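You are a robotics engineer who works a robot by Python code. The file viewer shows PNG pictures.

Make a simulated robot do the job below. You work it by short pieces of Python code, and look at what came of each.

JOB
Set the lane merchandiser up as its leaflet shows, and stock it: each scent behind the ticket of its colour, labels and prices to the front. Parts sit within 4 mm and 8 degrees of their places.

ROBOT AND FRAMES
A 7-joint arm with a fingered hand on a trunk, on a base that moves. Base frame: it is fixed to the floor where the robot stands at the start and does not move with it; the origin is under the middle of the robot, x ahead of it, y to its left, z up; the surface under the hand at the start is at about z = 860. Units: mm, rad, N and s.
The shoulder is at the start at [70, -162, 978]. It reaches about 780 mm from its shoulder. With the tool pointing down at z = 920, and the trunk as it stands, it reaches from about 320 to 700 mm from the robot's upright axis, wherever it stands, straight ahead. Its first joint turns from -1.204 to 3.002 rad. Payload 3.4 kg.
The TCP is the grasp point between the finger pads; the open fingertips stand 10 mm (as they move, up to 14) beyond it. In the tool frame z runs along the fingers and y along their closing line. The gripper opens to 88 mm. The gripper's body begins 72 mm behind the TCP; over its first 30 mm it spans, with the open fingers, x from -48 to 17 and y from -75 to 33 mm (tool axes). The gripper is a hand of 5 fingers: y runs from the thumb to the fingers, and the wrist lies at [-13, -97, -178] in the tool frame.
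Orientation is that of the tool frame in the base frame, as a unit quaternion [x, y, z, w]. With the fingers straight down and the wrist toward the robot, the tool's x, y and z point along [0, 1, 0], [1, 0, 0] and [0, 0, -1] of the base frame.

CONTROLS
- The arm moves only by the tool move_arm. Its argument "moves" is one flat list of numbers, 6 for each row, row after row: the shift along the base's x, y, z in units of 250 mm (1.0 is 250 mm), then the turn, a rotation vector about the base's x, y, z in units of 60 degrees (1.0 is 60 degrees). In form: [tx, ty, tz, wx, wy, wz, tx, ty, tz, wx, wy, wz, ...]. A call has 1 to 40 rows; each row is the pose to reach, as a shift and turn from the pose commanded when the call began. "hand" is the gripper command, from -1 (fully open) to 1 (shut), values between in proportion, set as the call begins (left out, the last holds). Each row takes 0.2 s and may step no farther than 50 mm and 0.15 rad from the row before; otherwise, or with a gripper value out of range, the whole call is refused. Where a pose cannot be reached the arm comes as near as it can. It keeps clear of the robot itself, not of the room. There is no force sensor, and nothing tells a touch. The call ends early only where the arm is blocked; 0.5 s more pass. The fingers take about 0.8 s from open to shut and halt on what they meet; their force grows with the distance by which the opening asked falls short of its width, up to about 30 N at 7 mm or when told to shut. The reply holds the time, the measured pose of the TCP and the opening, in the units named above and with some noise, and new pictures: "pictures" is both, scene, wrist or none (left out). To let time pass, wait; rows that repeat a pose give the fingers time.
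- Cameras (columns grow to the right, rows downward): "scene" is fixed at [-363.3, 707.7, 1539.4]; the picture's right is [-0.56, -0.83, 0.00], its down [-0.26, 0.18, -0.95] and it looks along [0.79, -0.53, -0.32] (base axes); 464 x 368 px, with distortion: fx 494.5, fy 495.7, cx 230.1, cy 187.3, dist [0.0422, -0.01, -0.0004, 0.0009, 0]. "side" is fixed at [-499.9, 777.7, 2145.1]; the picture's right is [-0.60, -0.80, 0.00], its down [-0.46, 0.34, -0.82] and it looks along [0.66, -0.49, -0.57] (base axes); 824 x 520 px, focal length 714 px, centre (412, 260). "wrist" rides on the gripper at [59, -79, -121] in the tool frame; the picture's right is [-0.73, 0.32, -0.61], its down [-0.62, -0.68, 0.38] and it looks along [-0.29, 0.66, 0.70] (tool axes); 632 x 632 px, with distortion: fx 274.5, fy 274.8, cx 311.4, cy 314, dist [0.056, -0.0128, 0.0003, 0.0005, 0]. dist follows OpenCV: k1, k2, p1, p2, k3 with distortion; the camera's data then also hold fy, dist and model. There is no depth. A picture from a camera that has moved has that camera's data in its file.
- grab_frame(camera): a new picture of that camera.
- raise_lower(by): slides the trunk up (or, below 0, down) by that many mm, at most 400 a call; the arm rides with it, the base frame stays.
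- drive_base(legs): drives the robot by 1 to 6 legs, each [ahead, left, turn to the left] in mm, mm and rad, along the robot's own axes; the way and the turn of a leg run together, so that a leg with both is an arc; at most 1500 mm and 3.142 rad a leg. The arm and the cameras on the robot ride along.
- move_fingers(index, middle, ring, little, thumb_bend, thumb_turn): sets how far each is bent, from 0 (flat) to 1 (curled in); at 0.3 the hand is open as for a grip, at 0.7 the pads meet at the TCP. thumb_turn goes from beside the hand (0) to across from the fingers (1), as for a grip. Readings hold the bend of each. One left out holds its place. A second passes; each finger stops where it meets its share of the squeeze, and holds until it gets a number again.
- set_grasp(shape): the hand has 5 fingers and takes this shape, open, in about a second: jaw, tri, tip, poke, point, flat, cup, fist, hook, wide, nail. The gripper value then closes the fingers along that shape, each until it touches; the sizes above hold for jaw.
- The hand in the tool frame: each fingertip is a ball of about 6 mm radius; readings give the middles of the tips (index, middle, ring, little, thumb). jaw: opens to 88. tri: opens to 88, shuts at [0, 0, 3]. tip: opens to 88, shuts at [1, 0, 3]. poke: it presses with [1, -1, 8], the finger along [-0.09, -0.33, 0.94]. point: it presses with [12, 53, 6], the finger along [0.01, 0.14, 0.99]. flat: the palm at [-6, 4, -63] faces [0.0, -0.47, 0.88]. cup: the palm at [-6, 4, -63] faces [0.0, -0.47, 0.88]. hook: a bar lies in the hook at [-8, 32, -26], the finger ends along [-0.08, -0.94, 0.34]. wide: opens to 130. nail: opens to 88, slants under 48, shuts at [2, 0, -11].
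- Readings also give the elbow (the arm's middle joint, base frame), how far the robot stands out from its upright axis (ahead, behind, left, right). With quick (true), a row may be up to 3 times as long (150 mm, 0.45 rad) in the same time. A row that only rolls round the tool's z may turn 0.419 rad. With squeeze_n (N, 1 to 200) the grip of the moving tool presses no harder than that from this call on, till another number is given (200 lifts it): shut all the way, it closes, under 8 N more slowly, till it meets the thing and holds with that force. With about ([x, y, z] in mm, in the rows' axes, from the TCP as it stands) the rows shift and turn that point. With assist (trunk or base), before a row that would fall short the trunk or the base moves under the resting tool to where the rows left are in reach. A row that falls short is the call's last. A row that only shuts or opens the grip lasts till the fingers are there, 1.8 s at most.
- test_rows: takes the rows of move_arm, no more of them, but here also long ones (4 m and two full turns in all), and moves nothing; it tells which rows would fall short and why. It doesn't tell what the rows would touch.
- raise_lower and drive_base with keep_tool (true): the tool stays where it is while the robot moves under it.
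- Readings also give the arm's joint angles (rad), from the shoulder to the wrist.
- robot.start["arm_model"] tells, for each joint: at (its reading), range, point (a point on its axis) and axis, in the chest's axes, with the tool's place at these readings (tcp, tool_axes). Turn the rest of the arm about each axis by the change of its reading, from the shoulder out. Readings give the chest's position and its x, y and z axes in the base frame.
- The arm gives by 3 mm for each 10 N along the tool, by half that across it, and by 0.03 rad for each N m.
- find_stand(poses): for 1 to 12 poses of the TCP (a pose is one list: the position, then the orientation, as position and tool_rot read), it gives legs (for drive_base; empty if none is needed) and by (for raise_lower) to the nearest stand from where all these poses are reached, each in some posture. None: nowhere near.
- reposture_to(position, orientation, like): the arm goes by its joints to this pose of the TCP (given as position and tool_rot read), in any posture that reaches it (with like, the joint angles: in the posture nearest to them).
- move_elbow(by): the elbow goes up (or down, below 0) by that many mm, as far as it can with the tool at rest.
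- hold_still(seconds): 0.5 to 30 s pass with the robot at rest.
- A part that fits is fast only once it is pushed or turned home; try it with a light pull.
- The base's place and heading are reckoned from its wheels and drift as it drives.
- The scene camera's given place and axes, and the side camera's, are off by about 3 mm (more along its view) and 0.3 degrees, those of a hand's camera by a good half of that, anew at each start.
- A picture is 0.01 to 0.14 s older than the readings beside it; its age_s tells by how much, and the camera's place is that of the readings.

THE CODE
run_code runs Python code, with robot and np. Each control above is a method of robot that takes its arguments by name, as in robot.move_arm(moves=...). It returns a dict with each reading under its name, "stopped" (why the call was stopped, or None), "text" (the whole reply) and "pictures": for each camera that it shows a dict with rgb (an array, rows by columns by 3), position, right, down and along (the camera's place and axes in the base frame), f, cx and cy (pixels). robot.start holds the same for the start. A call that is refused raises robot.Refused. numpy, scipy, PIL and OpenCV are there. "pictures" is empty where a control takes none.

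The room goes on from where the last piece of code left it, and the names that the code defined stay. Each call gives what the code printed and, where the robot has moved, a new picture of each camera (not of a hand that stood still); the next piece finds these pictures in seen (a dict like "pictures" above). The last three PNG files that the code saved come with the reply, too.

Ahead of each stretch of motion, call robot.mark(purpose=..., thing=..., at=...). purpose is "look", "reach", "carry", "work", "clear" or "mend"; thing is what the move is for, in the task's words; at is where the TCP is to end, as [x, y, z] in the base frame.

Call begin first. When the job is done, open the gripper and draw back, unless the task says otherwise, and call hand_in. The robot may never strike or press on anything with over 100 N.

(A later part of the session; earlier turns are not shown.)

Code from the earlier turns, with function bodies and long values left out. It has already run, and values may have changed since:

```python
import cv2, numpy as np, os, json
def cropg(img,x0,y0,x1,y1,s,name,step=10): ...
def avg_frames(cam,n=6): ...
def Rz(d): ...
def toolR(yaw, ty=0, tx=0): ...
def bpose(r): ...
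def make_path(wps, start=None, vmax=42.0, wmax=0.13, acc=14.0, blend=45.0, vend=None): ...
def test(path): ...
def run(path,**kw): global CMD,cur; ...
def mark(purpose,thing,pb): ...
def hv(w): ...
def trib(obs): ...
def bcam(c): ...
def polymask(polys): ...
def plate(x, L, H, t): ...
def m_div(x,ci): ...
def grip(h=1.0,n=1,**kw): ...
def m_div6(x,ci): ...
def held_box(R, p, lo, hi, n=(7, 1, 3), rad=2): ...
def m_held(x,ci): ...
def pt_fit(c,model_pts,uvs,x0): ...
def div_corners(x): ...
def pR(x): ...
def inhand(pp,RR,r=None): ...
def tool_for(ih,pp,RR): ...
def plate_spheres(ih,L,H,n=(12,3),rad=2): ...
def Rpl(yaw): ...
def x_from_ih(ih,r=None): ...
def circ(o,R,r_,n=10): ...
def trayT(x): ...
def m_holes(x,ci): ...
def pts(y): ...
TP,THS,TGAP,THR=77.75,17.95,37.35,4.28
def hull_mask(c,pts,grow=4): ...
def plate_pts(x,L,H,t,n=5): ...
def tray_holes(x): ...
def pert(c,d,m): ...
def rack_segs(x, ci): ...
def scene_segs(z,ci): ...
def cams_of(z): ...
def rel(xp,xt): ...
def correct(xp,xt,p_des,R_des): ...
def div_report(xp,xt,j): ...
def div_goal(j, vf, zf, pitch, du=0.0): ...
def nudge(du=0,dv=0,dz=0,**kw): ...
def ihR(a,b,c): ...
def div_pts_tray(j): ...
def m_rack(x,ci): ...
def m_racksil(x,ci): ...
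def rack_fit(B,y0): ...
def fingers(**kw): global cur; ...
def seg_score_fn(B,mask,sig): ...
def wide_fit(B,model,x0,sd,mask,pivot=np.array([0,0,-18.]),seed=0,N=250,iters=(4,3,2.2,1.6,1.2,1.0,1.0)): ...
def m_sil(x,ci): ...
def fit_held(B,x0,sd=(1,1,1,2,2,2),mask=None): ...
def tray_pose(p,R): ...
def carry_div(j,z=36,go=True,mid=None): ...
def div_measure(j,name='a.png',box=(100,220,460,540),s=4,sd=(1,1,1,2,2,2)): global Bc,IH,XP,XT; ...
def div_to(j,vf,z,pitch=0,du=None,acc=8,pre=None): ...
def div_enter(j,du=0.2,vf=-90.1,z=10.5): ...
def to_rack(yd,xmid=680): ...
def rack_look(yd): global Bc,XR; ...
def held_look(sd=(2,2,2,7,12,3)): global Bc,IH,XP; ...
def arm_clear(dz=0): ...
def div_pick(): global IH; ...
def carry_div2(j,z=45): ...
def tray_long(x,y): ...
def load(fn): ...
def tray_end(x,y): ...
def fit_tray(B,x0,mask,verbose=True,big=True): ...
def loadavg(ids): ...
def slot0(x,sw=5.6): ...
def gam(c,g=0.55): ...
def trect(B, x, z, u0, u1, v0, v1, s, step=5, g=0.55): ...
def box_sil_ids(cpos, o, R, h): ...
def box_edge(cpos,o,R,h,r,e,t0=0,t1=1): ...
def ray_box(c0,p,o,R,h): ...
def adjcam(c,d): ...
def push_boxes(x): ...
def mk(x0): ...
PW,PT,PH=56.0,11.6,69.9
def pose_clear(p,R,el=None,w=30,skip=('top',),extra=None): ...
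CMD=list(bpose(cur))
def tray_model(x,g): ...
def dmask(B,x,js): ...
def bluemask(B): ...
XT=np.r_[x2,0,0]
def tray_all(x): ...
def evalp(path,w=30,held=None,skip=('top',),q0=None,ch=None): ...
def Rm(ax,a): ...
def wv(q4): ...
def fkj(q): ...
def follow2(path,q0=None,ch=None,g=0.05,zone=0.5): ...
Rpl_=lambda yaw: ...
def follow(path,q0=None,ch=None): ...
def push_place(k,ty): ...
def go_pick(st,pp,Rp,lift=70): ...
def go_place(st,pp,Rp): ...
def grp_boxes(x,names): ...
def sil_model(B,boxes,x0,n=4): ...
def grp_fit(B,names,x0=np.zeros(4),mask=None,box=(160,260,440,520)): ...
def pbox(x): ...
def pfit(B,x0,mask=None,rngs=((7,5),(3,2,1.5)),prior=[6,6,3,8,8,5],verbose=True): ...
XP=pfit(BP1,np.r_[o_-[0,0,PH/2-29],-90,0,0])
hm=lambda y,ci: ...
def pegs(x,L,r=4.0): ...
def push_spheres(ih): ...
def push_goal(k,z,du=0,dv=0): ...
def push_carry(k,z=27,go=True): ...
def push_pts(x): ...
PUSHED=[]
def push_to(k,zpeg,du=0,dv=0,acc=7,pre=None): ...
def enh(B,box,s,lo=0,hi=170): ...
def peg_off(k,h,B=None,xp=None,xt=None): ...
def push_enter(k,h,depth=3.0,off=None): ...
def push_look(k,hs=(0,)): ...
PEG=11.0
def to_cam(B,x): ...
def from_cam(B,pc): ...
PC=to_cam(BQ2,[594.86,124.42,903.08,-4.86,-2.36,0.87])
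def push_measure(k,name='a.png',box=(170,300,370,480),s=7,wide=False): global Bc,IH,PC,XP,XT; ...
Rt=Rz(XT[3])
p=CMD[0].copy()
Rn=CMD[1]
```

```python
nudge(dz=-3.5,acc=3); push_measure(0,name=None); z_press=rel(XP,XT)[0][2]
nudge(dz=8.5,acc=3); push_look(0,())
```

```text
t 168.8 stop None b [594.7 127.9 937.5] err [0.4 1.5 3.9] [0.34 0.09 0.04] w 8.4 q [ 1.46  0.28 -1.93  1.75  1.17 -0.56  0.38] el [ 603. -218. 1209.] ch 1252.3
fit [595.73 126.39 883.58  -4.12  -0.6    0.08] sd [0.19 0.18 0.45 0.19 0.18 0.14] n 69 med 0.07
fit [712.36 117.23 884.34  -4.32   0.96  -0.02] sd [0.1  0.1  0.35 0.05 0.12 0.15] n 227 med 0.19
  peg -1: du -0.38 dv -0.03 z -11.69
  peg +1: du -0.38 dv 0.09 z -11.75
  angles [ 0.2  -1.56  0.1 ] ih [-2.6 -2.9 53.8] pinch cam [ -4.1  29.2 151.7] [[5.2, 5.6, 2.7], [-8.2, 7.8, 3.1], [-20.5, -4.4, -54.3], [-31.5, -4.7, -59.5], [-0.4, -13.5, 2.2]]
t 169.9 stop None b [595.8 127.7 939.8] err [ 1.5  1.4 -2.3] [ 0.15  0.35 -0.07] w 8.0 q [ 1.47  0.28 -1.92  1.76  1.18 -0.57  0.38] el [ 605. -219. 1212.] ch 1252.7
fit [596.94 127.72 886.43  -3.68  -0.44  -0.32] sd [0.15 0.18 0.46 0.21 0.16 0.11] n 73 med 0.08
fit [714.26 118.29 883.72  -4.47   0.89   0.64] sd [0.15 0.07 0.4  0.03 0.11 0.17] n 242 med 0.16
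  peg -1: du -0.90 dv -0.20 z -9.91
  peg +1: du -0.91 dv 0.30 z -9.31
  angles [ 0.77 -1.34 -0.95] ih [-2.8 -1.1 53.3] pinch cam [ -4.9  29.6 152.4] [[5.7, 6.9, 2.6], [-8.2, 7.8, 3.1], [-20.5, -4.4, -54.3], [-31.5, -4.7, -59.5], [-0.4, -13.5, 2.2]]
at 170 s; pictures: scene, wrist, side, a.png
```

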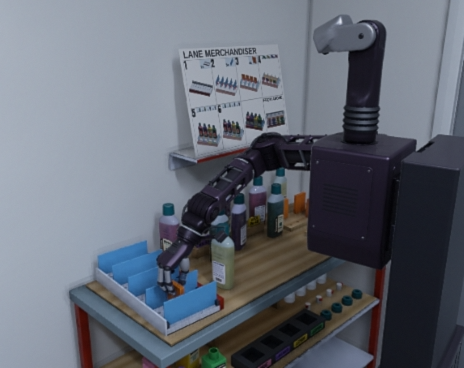

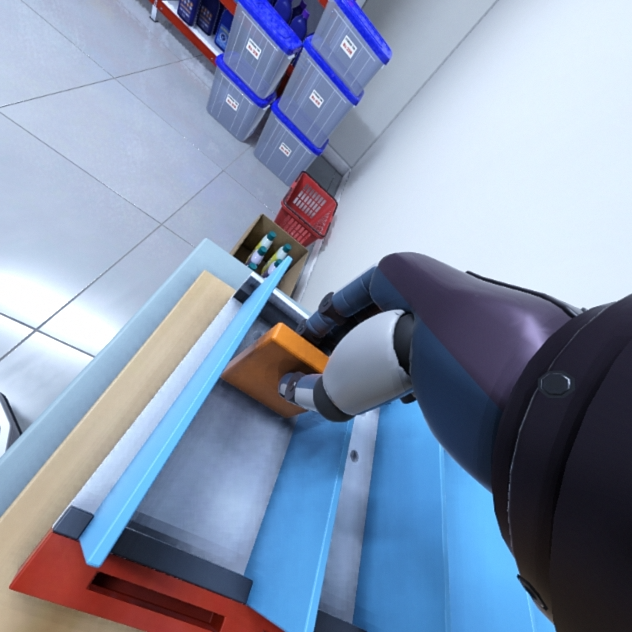

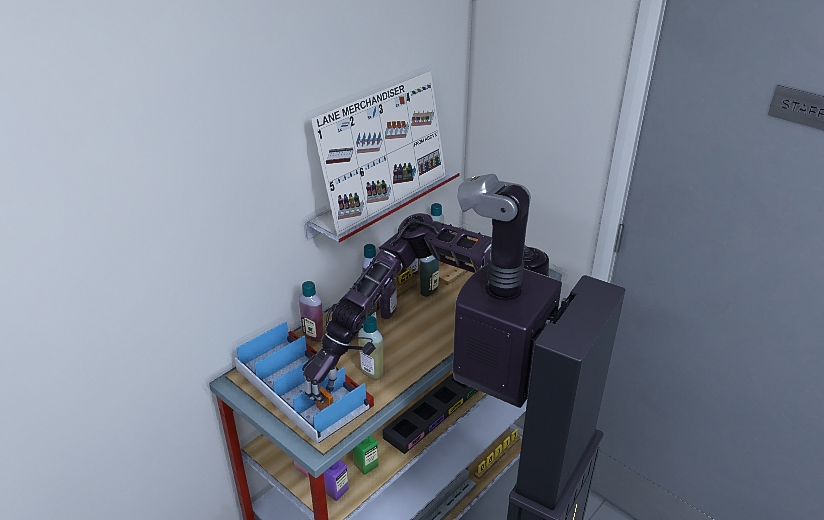

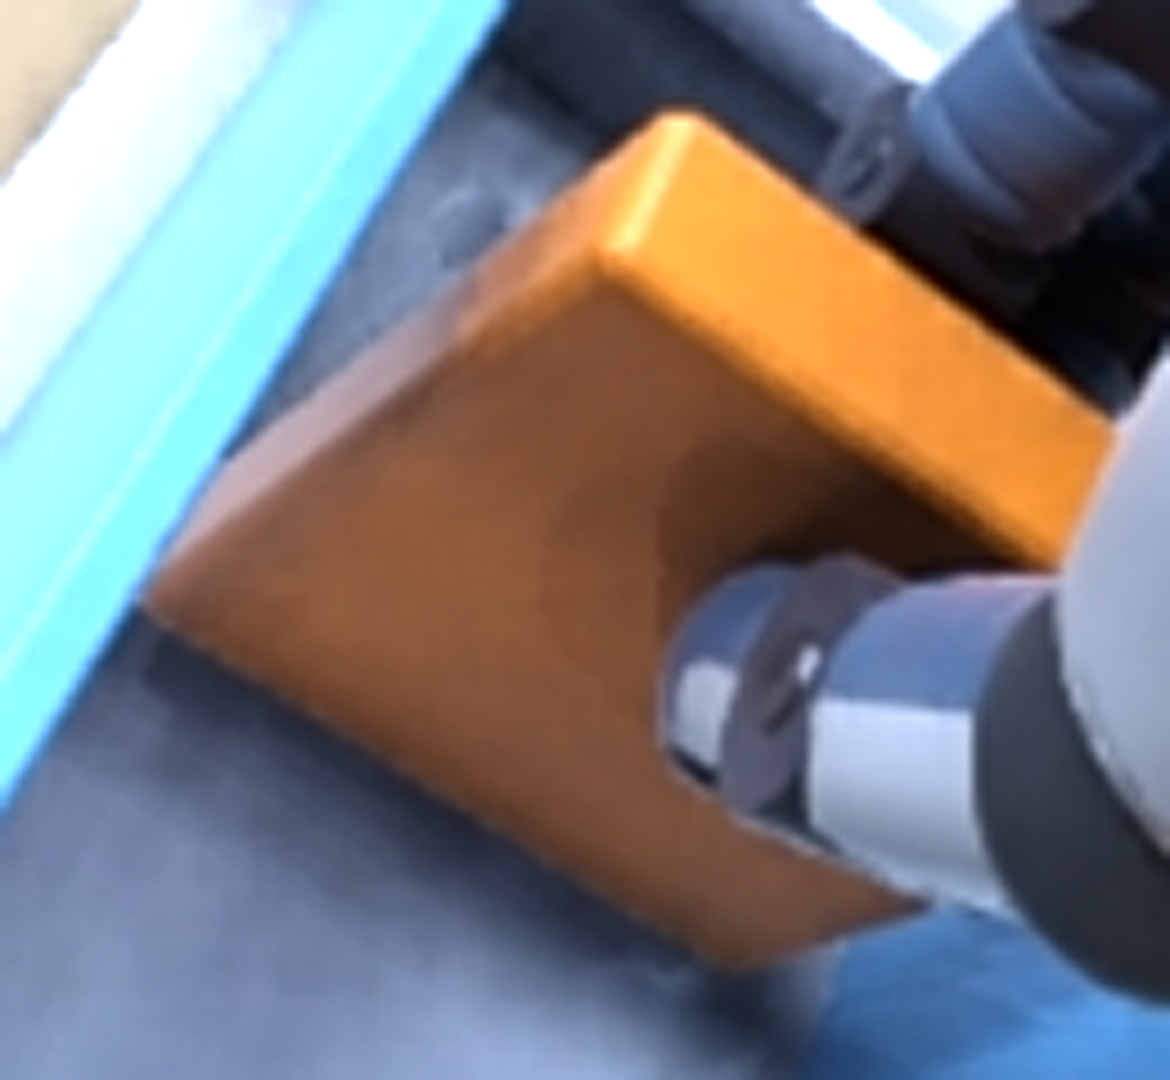

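```python
nudge(dz=-5.5,acc=3); push_measure(0,name=None)
mark('clear','pusher',CMD[0]+[0,0,60])
grip(hv(32)); PUSHED.append(np.r_[(0-1.5)*TP,0,0,0,0,0])
```

```text
t 170.8 stop None b [594.8 128.1 938.3] err [0.6 1.8 1.7] [ 0.1   0.01 -0.07] w 8.0 q [ 1.46  0.28 -1.92  1.76  1.16 -0.56  0.38] el [ 605. -217. 1209.] ch 1252.9
fit [594.6  128.06 885.58  -3.62  -0.22   0.18] sd [0.21 0.2  0.5  0.21 0.19 0.14] n 69 med 0.09
fit [711.09 119.1  886.27  -4.25   0.95  -0.01] sd [0.09 0.1  0.34 0.05 0.12 0.15] n 213 med 0.17
  peg -1: du -0.24 dv -0.13 z -11.62
  peg +1: du -0.25 dv 0.26 z -11.74
  angles [ 0.63 -1.17  0.2 ] ih [-1.1 -1.3 52.7] pinch cam [ -4.2  29.4 152. ] [[5.7, 6.9, 2.6], [-8.2, 7.8, 3.1], [-20.5, -4.4, -54.3], [-31.5, -4.7, -59.5], [-0.4, -13.5, 2.2]]
t 172.3 stop None b [595.1 126.7 935.8] err [ 0.9  0.4 -0.8] [0.23 0.1  0.04] w 32.5 q [ 1.46  0.28 -1.93  1.75  1.16 -0.56  0.38] el [ 604. -221. 1209.] ch 1252.8
  tips [[6.8, 22.1, 4.0], [-8.3, 21.6, 2.5], [-20.6, -5.2, -47.4], [-30.7, -6.1, -53.1], [-0.7, -22.4, 1.9]] [0.55, 0.56, 0.96, 0.97, 0.55, 1.0]
at 172 s; pictures: scene, wrist, side
```

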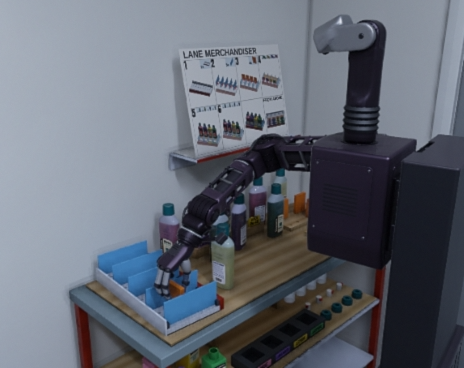

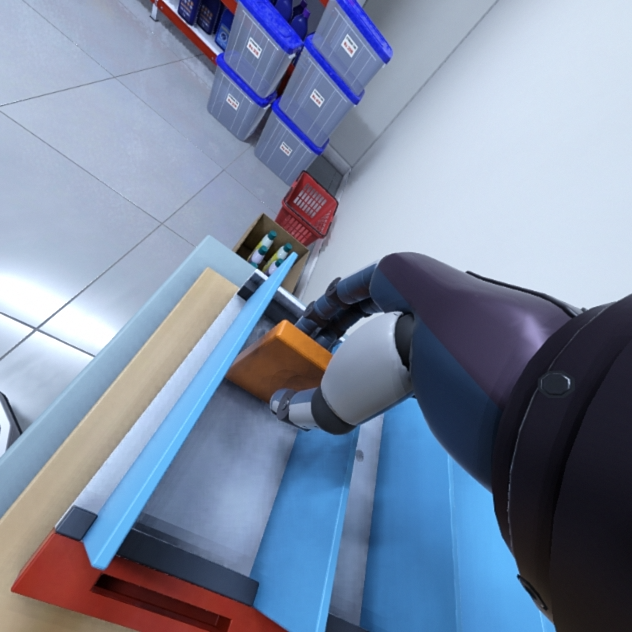

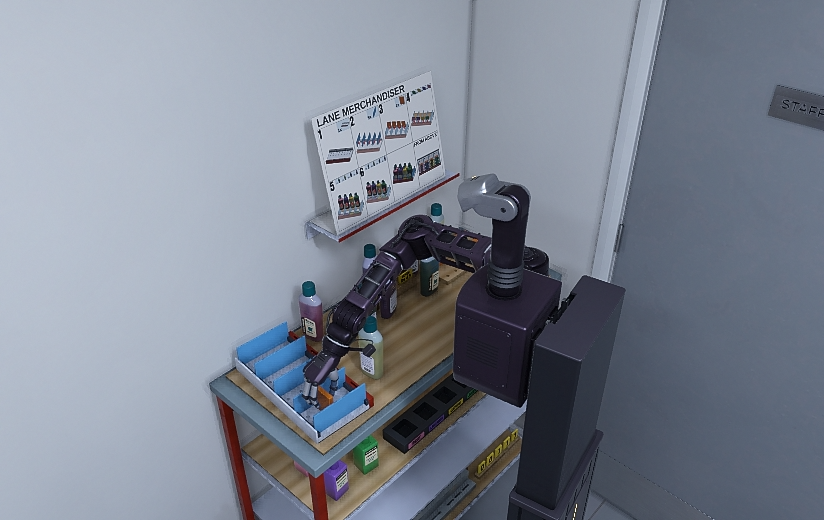

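```python
XGm=np.array([-2.3,1.2,0.8,0])
def push_pick(nm,ty=0,go=True,mid=None):
    o_=grp_boxes(XGm,nm)[0][0]; g=np.array([o_[0]+0.8,o_[1]-0.3,o_[2]+PH/2-14.0]); Rg=toolR(0,ty); p=CMD[0]
    w=[(p+[0,0,75],CMD[1],35),([min(max(p[0],660),700),0,1098],toolR(70,-8),110),([688,-330,1102],toolR(28,-10),110)]+(mid or [([g[0]-8,g[1]+5,1062],Rg,45)])+[(g+[0,0,35],Rg,15),(g,Rg)]
    path=make_path(w,acc=12,vend=(22,11)); e=evalp(path,32); print(e)
    if go and test(path) and e['cl']>9:
        mark('reach','pusher',g); run(path); return True
if push_pick('B'):
    Bc=bcam(avg_frames('wrist',2)); cropg(Bc['rgb'],180,270,420,510,4,'a.png')
```

```text
{'cl': 33, 'k': 'green2', 'm': np.float64(0.24), 'dq': np.float64(0.24), 'q2': np.float64(1.69), 'n': 28, 'qe': array([ 1.43,  1.35, -2.11,  0.79,  2.62, -0.58, -0.89])}
  test: every row is in reach
t 179.0 stop None b [ 733.3 -607.7  938.2] err [ 0.   0.5 -0.2] [-0.23  0.1   0.18] w 32.5 q [ 1.38  1.36 -2.    0.82  2.51 -0.57 -0.83] el [ 434. -489. 1225.] ch 1253.3
at 179 s; pictures: scene, wrist, side, a.png
```

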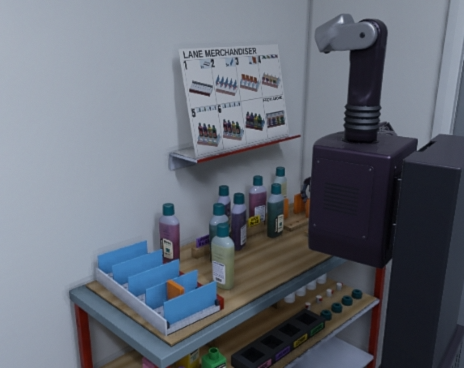

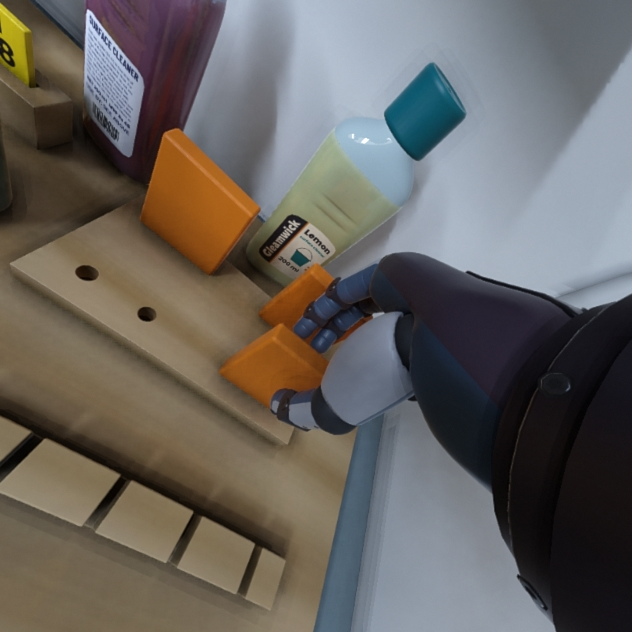

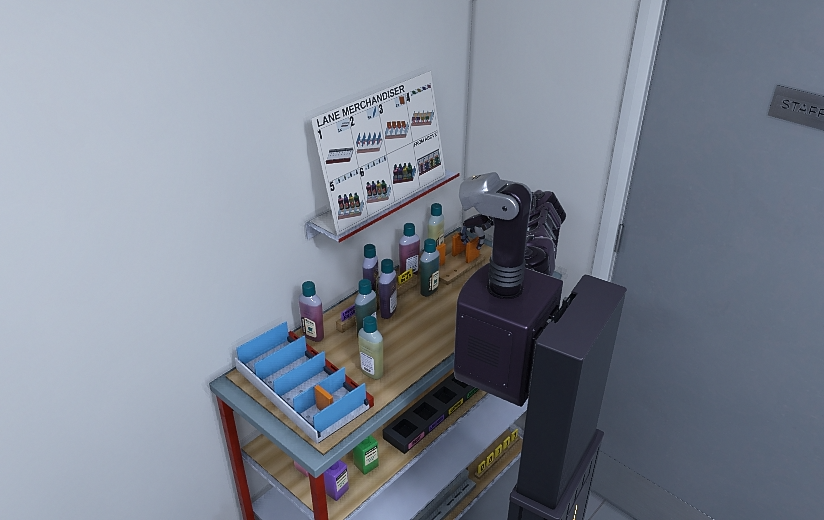

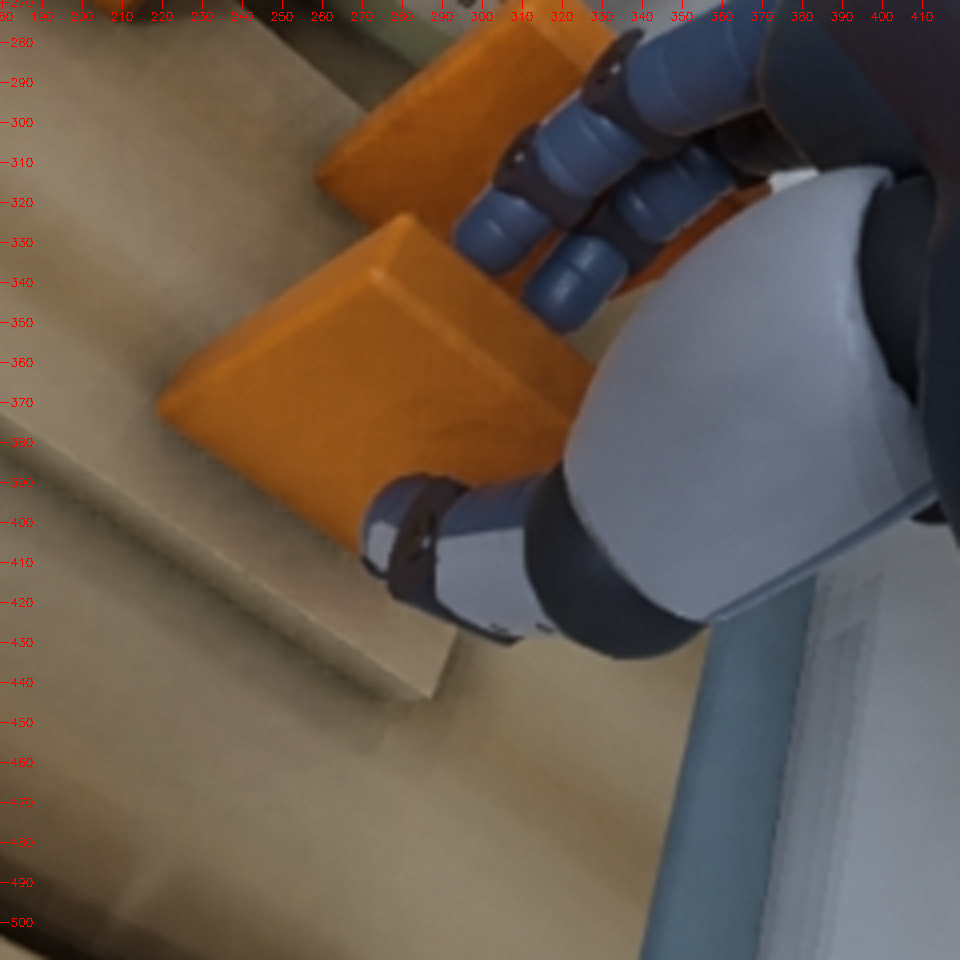

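```python
BY2=Bc
grip(1.0,squeeze_n=8)
Bc=bcam(avg_frames('wrist',3)); o_=grp_boxes(XGm,'B')[0][0]
XP=pfit(Bc,from_cam(Bc,PC),rngs=((5,3),(2,1.5))); PC=to_cam(Bc,XP); IH=inhand(*pR(XP)); print(IH[0],PC[0]+PC[1]@[0,0,55])
def push_carry(k,z=22,go=True):
    pS,RS=tool_for(IH,*tray_pose(*push_goal(k,z,0,-2.0))); p=CMD[0]
    Rp=lambda yw: tool_for(IH,[0,0,0],Rz(yw-90))[1]
    P0=[(p+[0,0,dz],CMD[1]) for dz in(3,10)]
    path=P0+make_path([([p[0],p[1],1030],CMD[1],30),([min(p[0],700),p[1]+25,1105],Rp(2),60),([688,-330,1152],Rp(25),110),([min(max(pS[0],650),715),15,1148],Rp(72),90),([pS[0],pS[1],1075],RS,45),(pS,RS)],start=P0[-1],acc=12,vend=(30,14))
    e=evalp(path,12,push_spheres(IH)); print(e)
    if go and test(path) and e['cl']>9:
        mark('carry','pusher',pS-[0,0,z]); run(path); return True
if push_carry(1): push_measure(1,wide=True)
```

```text
t 180.5 stop None b [ 733.6 -607.4  938.6] err [0.3 0.8 0.2] [-0.23  0.1   0.18] w 4.2 q [ 1.38  1.36 -2.    0.82  2.51 -0.57 -0.83] el [ 434. -489. 1225.] ch 1253.3
  tips [[8.0, 5.9, 3.9], [-6.8, 7.3, 4.3], [-20.8, -6.5, -47.5], [-31.5, -7.8, -52.3], [-0.3, -13.4, 3.0]] [0.66, 0.68, 0.95, 0.96, 0.64, 1.0]
fit [ 732.64 -609.29  883.56  -88.71    0.09    0.  ] sd [0.54 0.27 1.13 0.29 1.5  0.64] n 71 med 0.03
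[-1.67 -0.86 55.05] [ -5.65  31.14 152.6 ]
{'cl': 33, 'k': 'green2', 'm': np.float64(0.23), 'dq': np.float64(0.23), 'q2': np.float64(1.69), 'n': 30, 'qe': array([ 1.47,  0.28, -1.81,  1.49,  1.55, -0.66, -0.1 ])}
  test: every row is in reach
t 187.0 stop None b [670.  123.6 963.1] err [-0.3  2.4 -0.2] [0.08 0.13 0.11] w 4.6 q [ 1.46  0.28 -1.79  1.5   1.53 -0.67 -0.1 ] el [ 607. -216. 1211.] ch 1252.3
fit [672.43 118.4  907.5   -0.51  -5.11   0.01] sd [0.15 0.17 0.47 0.22 0.18 0.11] n 74 med 0.06
fit [712.4  117.04 884.8   -4.22   0.98  -0.03] sd [0.05 0.02 0.09 0.01 0.08 0.05] n 442 med 0.1
  peg -1: du -0.98 dv -3.52 z 11.84
  peg +1: du -1.06 dv -1.20 z 11.78
  angles [ 3.71 -6.09  0.1 ] ih [-2.8 -4.9 55.6] pinch cam [ -4.5  30.  154. ] [[6.7, 5.7, 3.9], [-7.3, 8.0, 3.2], [-20.9, -2.6, -55.7], [-31.0, -4.3, -59.2], [-0.9, -12.8, 1.9]]
at 187 s; pictures: scene, wrist, side, a.png
```

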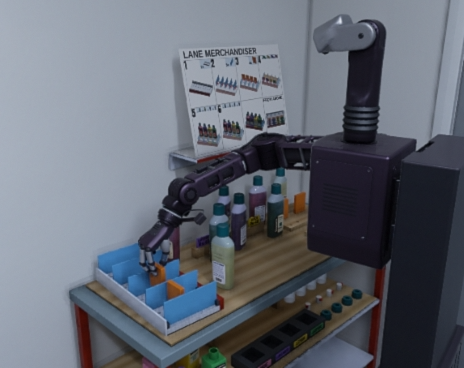

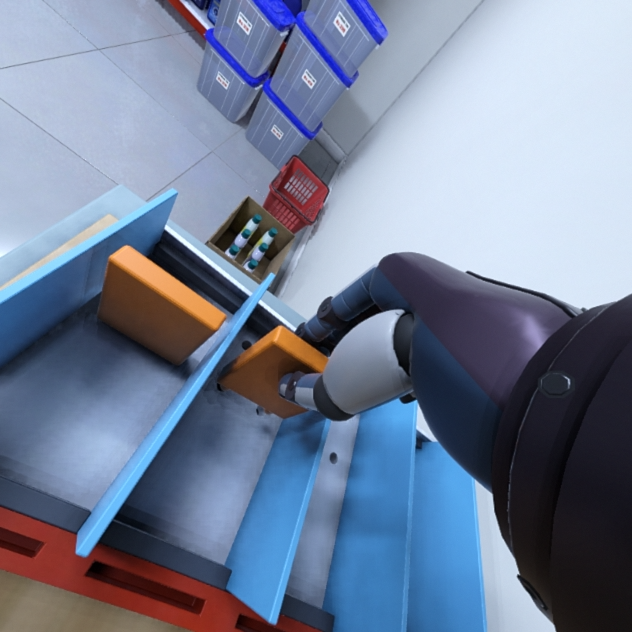

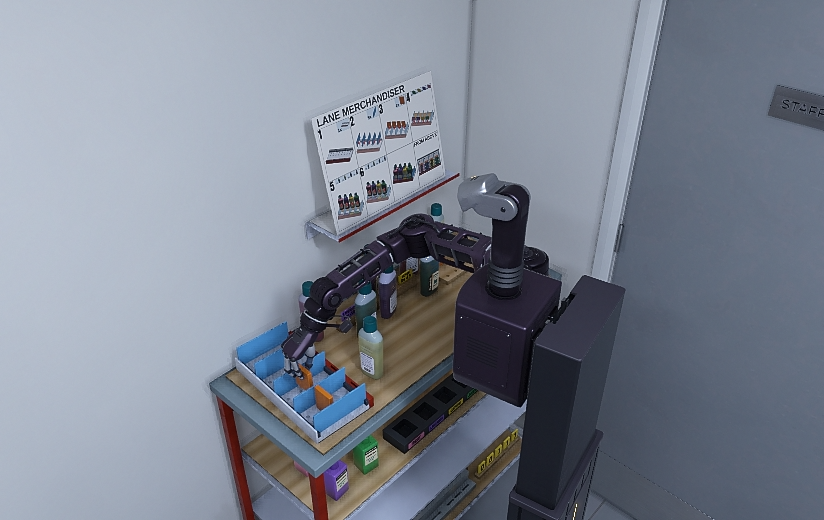

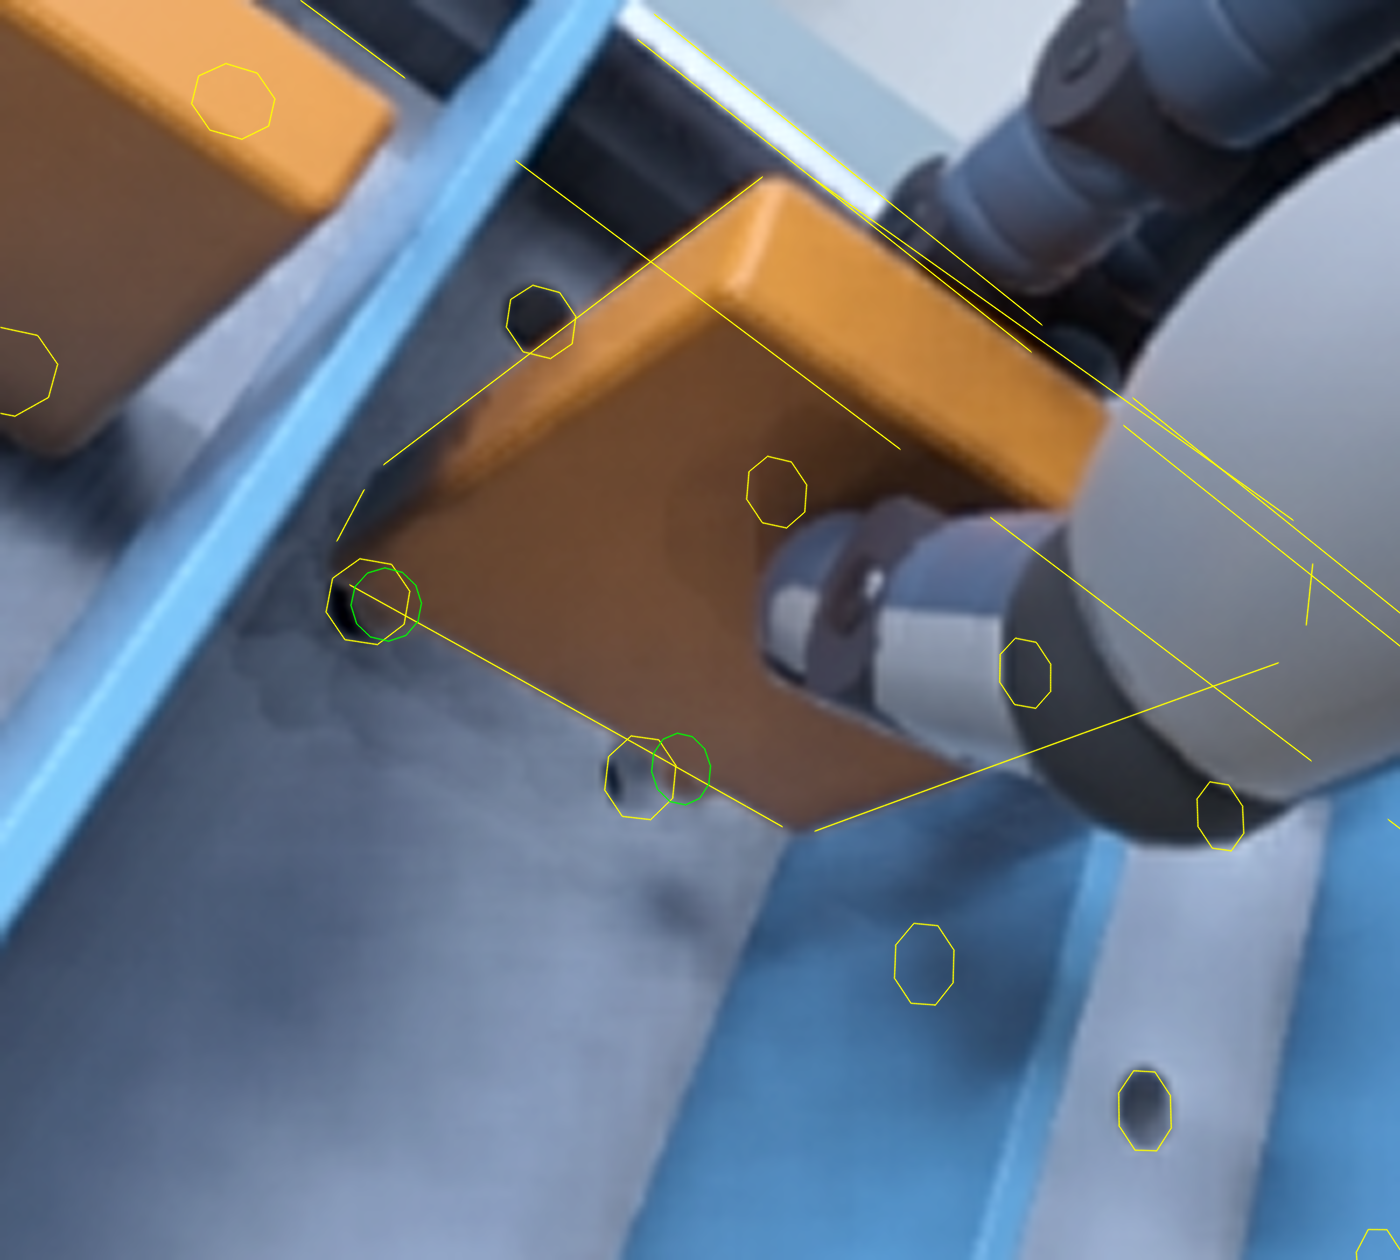

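```python
push_to(1,1.6,du=-0.2,dv=0.0,pre=3,acc=6); push_look(1,())
```

```text
t 189.3 stop None b [673.6 118.5 952.8] err [ 2.4  0.7 -0.4] [0.04 0.06 0.27] w 4.8 q [ 1.41  0.34 -1.8   1.55  1.41 -0.56  0.01] el [ 604. -236. 1198.] ch 1252.3
fit [673.05 119.21 897.27  -3.9    1.41  -0.2 ] sd [0.18 0.19 0.43 0.21 0.16 0.11] n 77 med 0.08
fit [711.88 117.64 885.42  -4.27   0.76  -0.08] sd [0.06 0.02 0.11 0.02 0.09 0.06] n 365 med 0.16
  peg -1: du 0.08 dv -1.15 z 0.89
  peg +1: du 0.08 dv -0.93 z 0.96
  angles [ 0.37  0.64 -0.12] ih [ 0.4 -4.2 55.4] pinch cam [ -5.2  30.7 152.9] [[6.7, 5.7, 3.9], [-7.3, 8.0, 3.2], [-20.9, -2.6, -55.7], [-31.0, -4.3, -59.2], [0.1, -13.1, 3.3]]
at 189 s; pictures: scene, wrist, side, a.png
```

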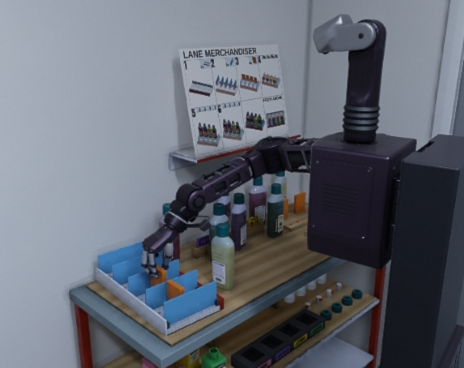

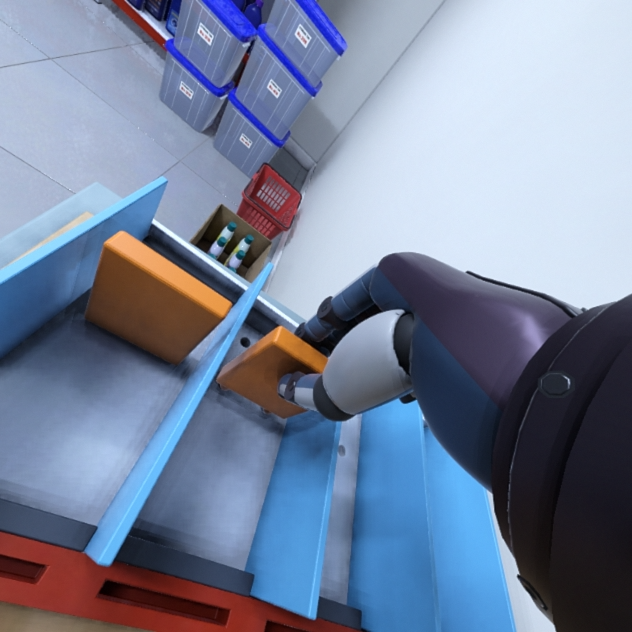

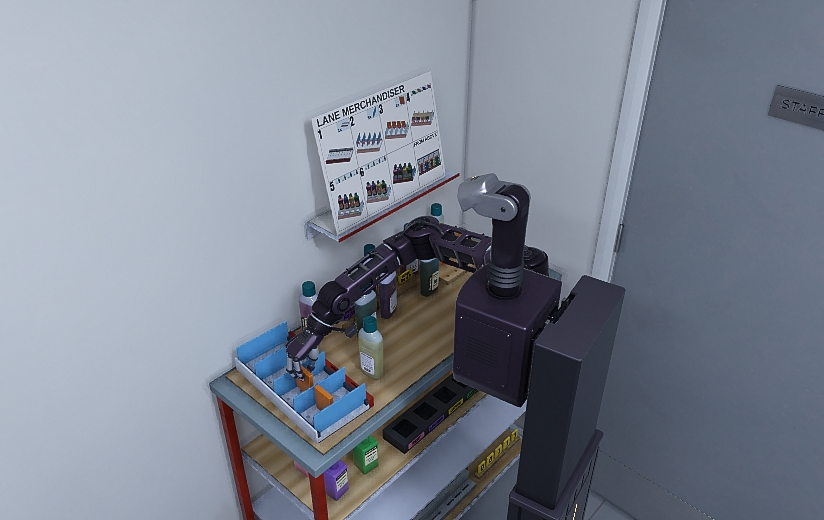

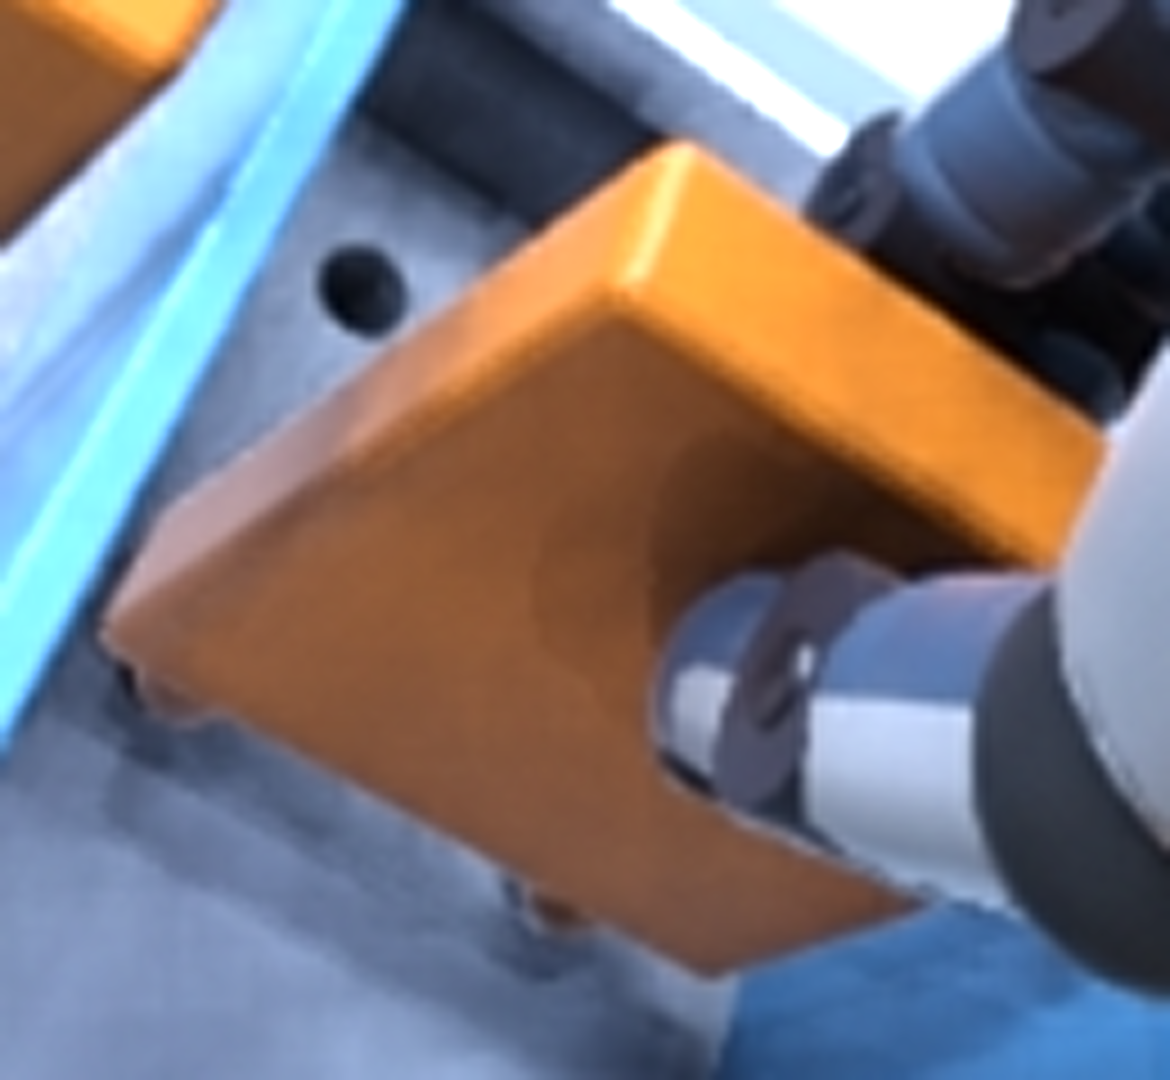

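```python
def push_enter(k,depth=4.0,du0=-0.2,dv0=0.1):
    p_,R_=rel(XP,XT); T=np.array([p_+R_@[sg*THS,0,-PEG]-[(k-1.5)*TP+sg*THS,0,0] for sg in(-1,1)]); m=T.mean(0)-[du0,dv0,0]
    yaw=-np.degrees((T[1,1]-T[0,1])/(2*THS)); Rt=Rz(XT[3]); p=CMD[0]-Rt@np.r_[m[:2],0]; R=Rz(yaw*0.8)@CMD[1]; print('  shift',-m[:2].round(2),'yaw',round(yaw,2))
    h=m[2]; run([(p-[0,0,max(0,h-1.2)*0.6],R),(p-[0,0,h],R),(p-[0,0,h+depth*0.45],R),(p-[0,0,h+depth],R)])
push_enter(1); push_look(1,())
```

```text
shift [-0.28  1.14] yaw -0.37
t 190.5 stop None b [671.1 119.3 947.2] err [ 0.1  0.3 -1.1] [0.15 0.06 0.11] w 5.3 q [ 1.4   0.34 -1.8   1.55  1.39 -0.55  0.04] el [ 603. -232. 1195.] ch 1252.3
fit [671.94 120.28 892.96  -3.61   2.17  -0.04] sd [0.2  0.19 0.44 0.18 0.16 0.12] n 81 med 0.08
fit [711.89 117.91 885.56  -4.34   0.85  -0.13] sd [0.06 0.02 0.12 0.02 0.09 0.06] n 357 med 0.16
  peg -1: du -1.15 dv -0.52 z -3.47
  peg +1: du -1.15 dv -0.06 z -3.53
  angles [0.72 1.32 0.1 ] ih [-0.9 -3.7 54.1] pinch cam [ -5.   30.8 152.2] [[7.0, 5.1, 3.9], [-6.2, 6.9, 2.7], [-20.9, -2.6, -55.7], [-31.0, -4.3, -59.2], [-1.5, -12.6, 2.2]]
at 190 s; pictures: scene, wrist, side, a.png
```

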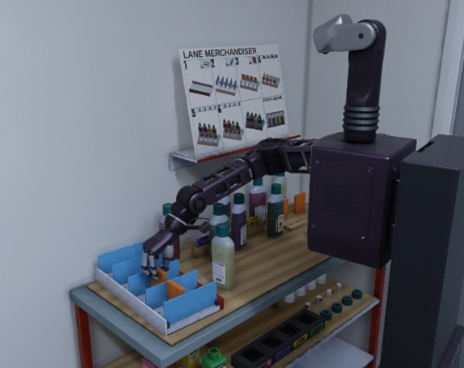

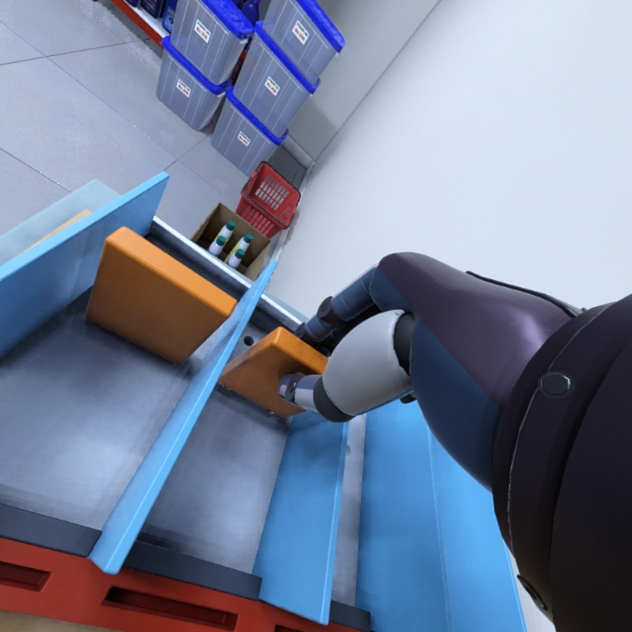

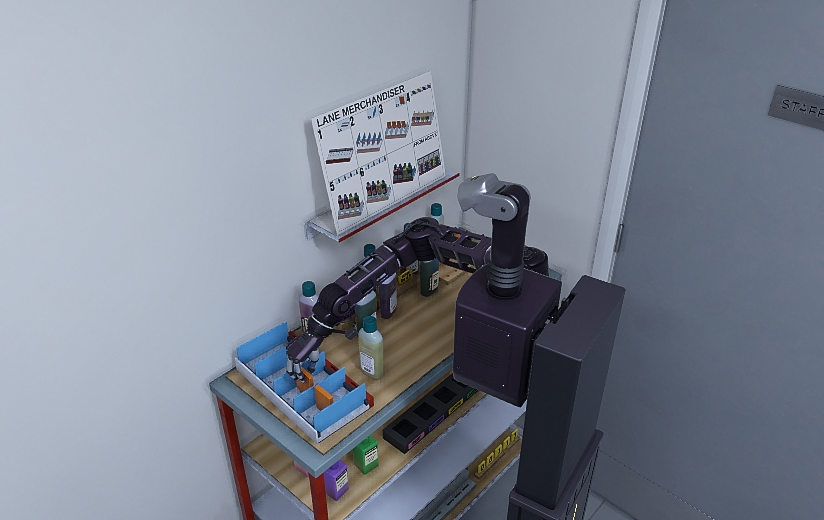

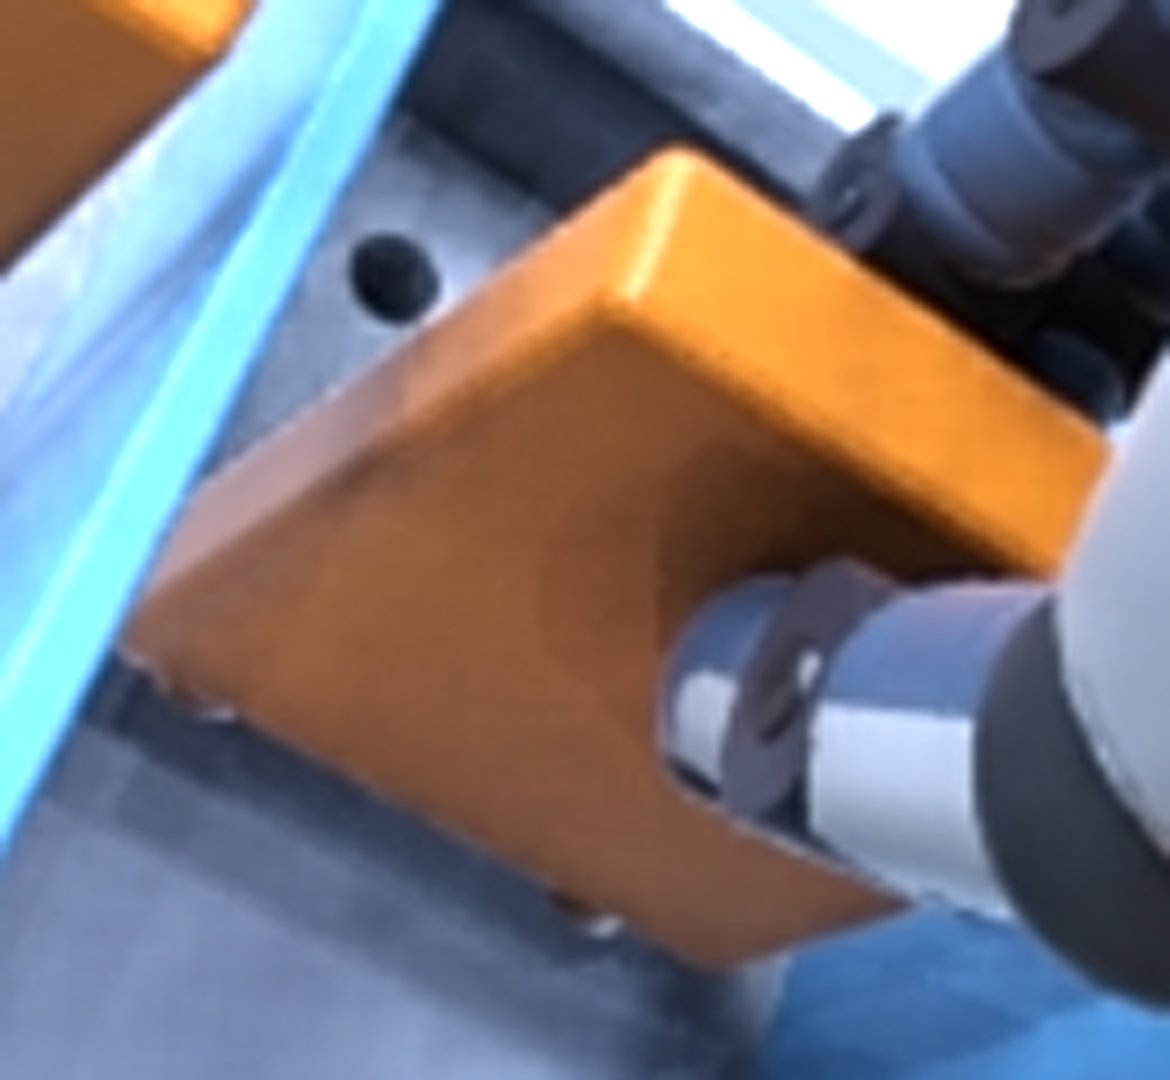

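```python
def push_home(k):
    p_,R_=rel(XP,XT); top=p_+R_@[0,0,55]; z=p_[2]
    mark('work','pusher',CMD[0]-[0,0,z+1]); nudge(du=float(np.clip((k-1.5)*TP-0.3-top[0],-1.5,1.5))*0.7,dv=float(np.clip(0.5-top[1],-2,2))*0.7,dz=-(z+0.7+2.6),acc=3); push_look(k,())
    z=rel(XP,XT)[0][2]
    if z<0.4:
        mark('clear','pusher',CMD[0]+[0,0,60]); grip(hv(32)); PUSHED.append(np.r_[(k-1.5)*TP,0,0,0,0,0]); return True
push_home(1)
```

```text
t 191.5 stop None b [672.7 122.2 938.5] err [1.1 1.7 1. ] [ 0.13 -0.06  0.1 ] w 5.8 q [ 1.38  0.33 -1.8   1.52  1.38 -0.54  0.02] el [ 599. -230. 1192.] ch 1252.4
fit [673.82 120.15 884.32  -3.61  -0.05   0.33] sd [0.23 0.22 0.51 0.23 0.2  0.14] n 71 med 0.1
fit [713.87 117.13 883.51  -4.35   2.32  -0.03] sd [0.07 0.02 0.16 0.01 0.16 0.06] n 311 med 0.11
  peg -1: du -1.35 dv -0.67 z -10.04
  peg +1: du -1.36 dv -0.22 z -10.29
  angles [ 0.74 -2.37  0.4 ] ih [-1.6 -6.6 53.8] pinch cam [ -4.4  30.5 152.3] [[7.0, 5.1, 3.9], [-6.2, 6.9, 2.7], [-20.9, -2.6, -55.7], [-31.0, -4.3, -59.2], [-1.5, -12.6, 2.2]]
at 192 s; pictures: scene, wrist, side, a.png
```

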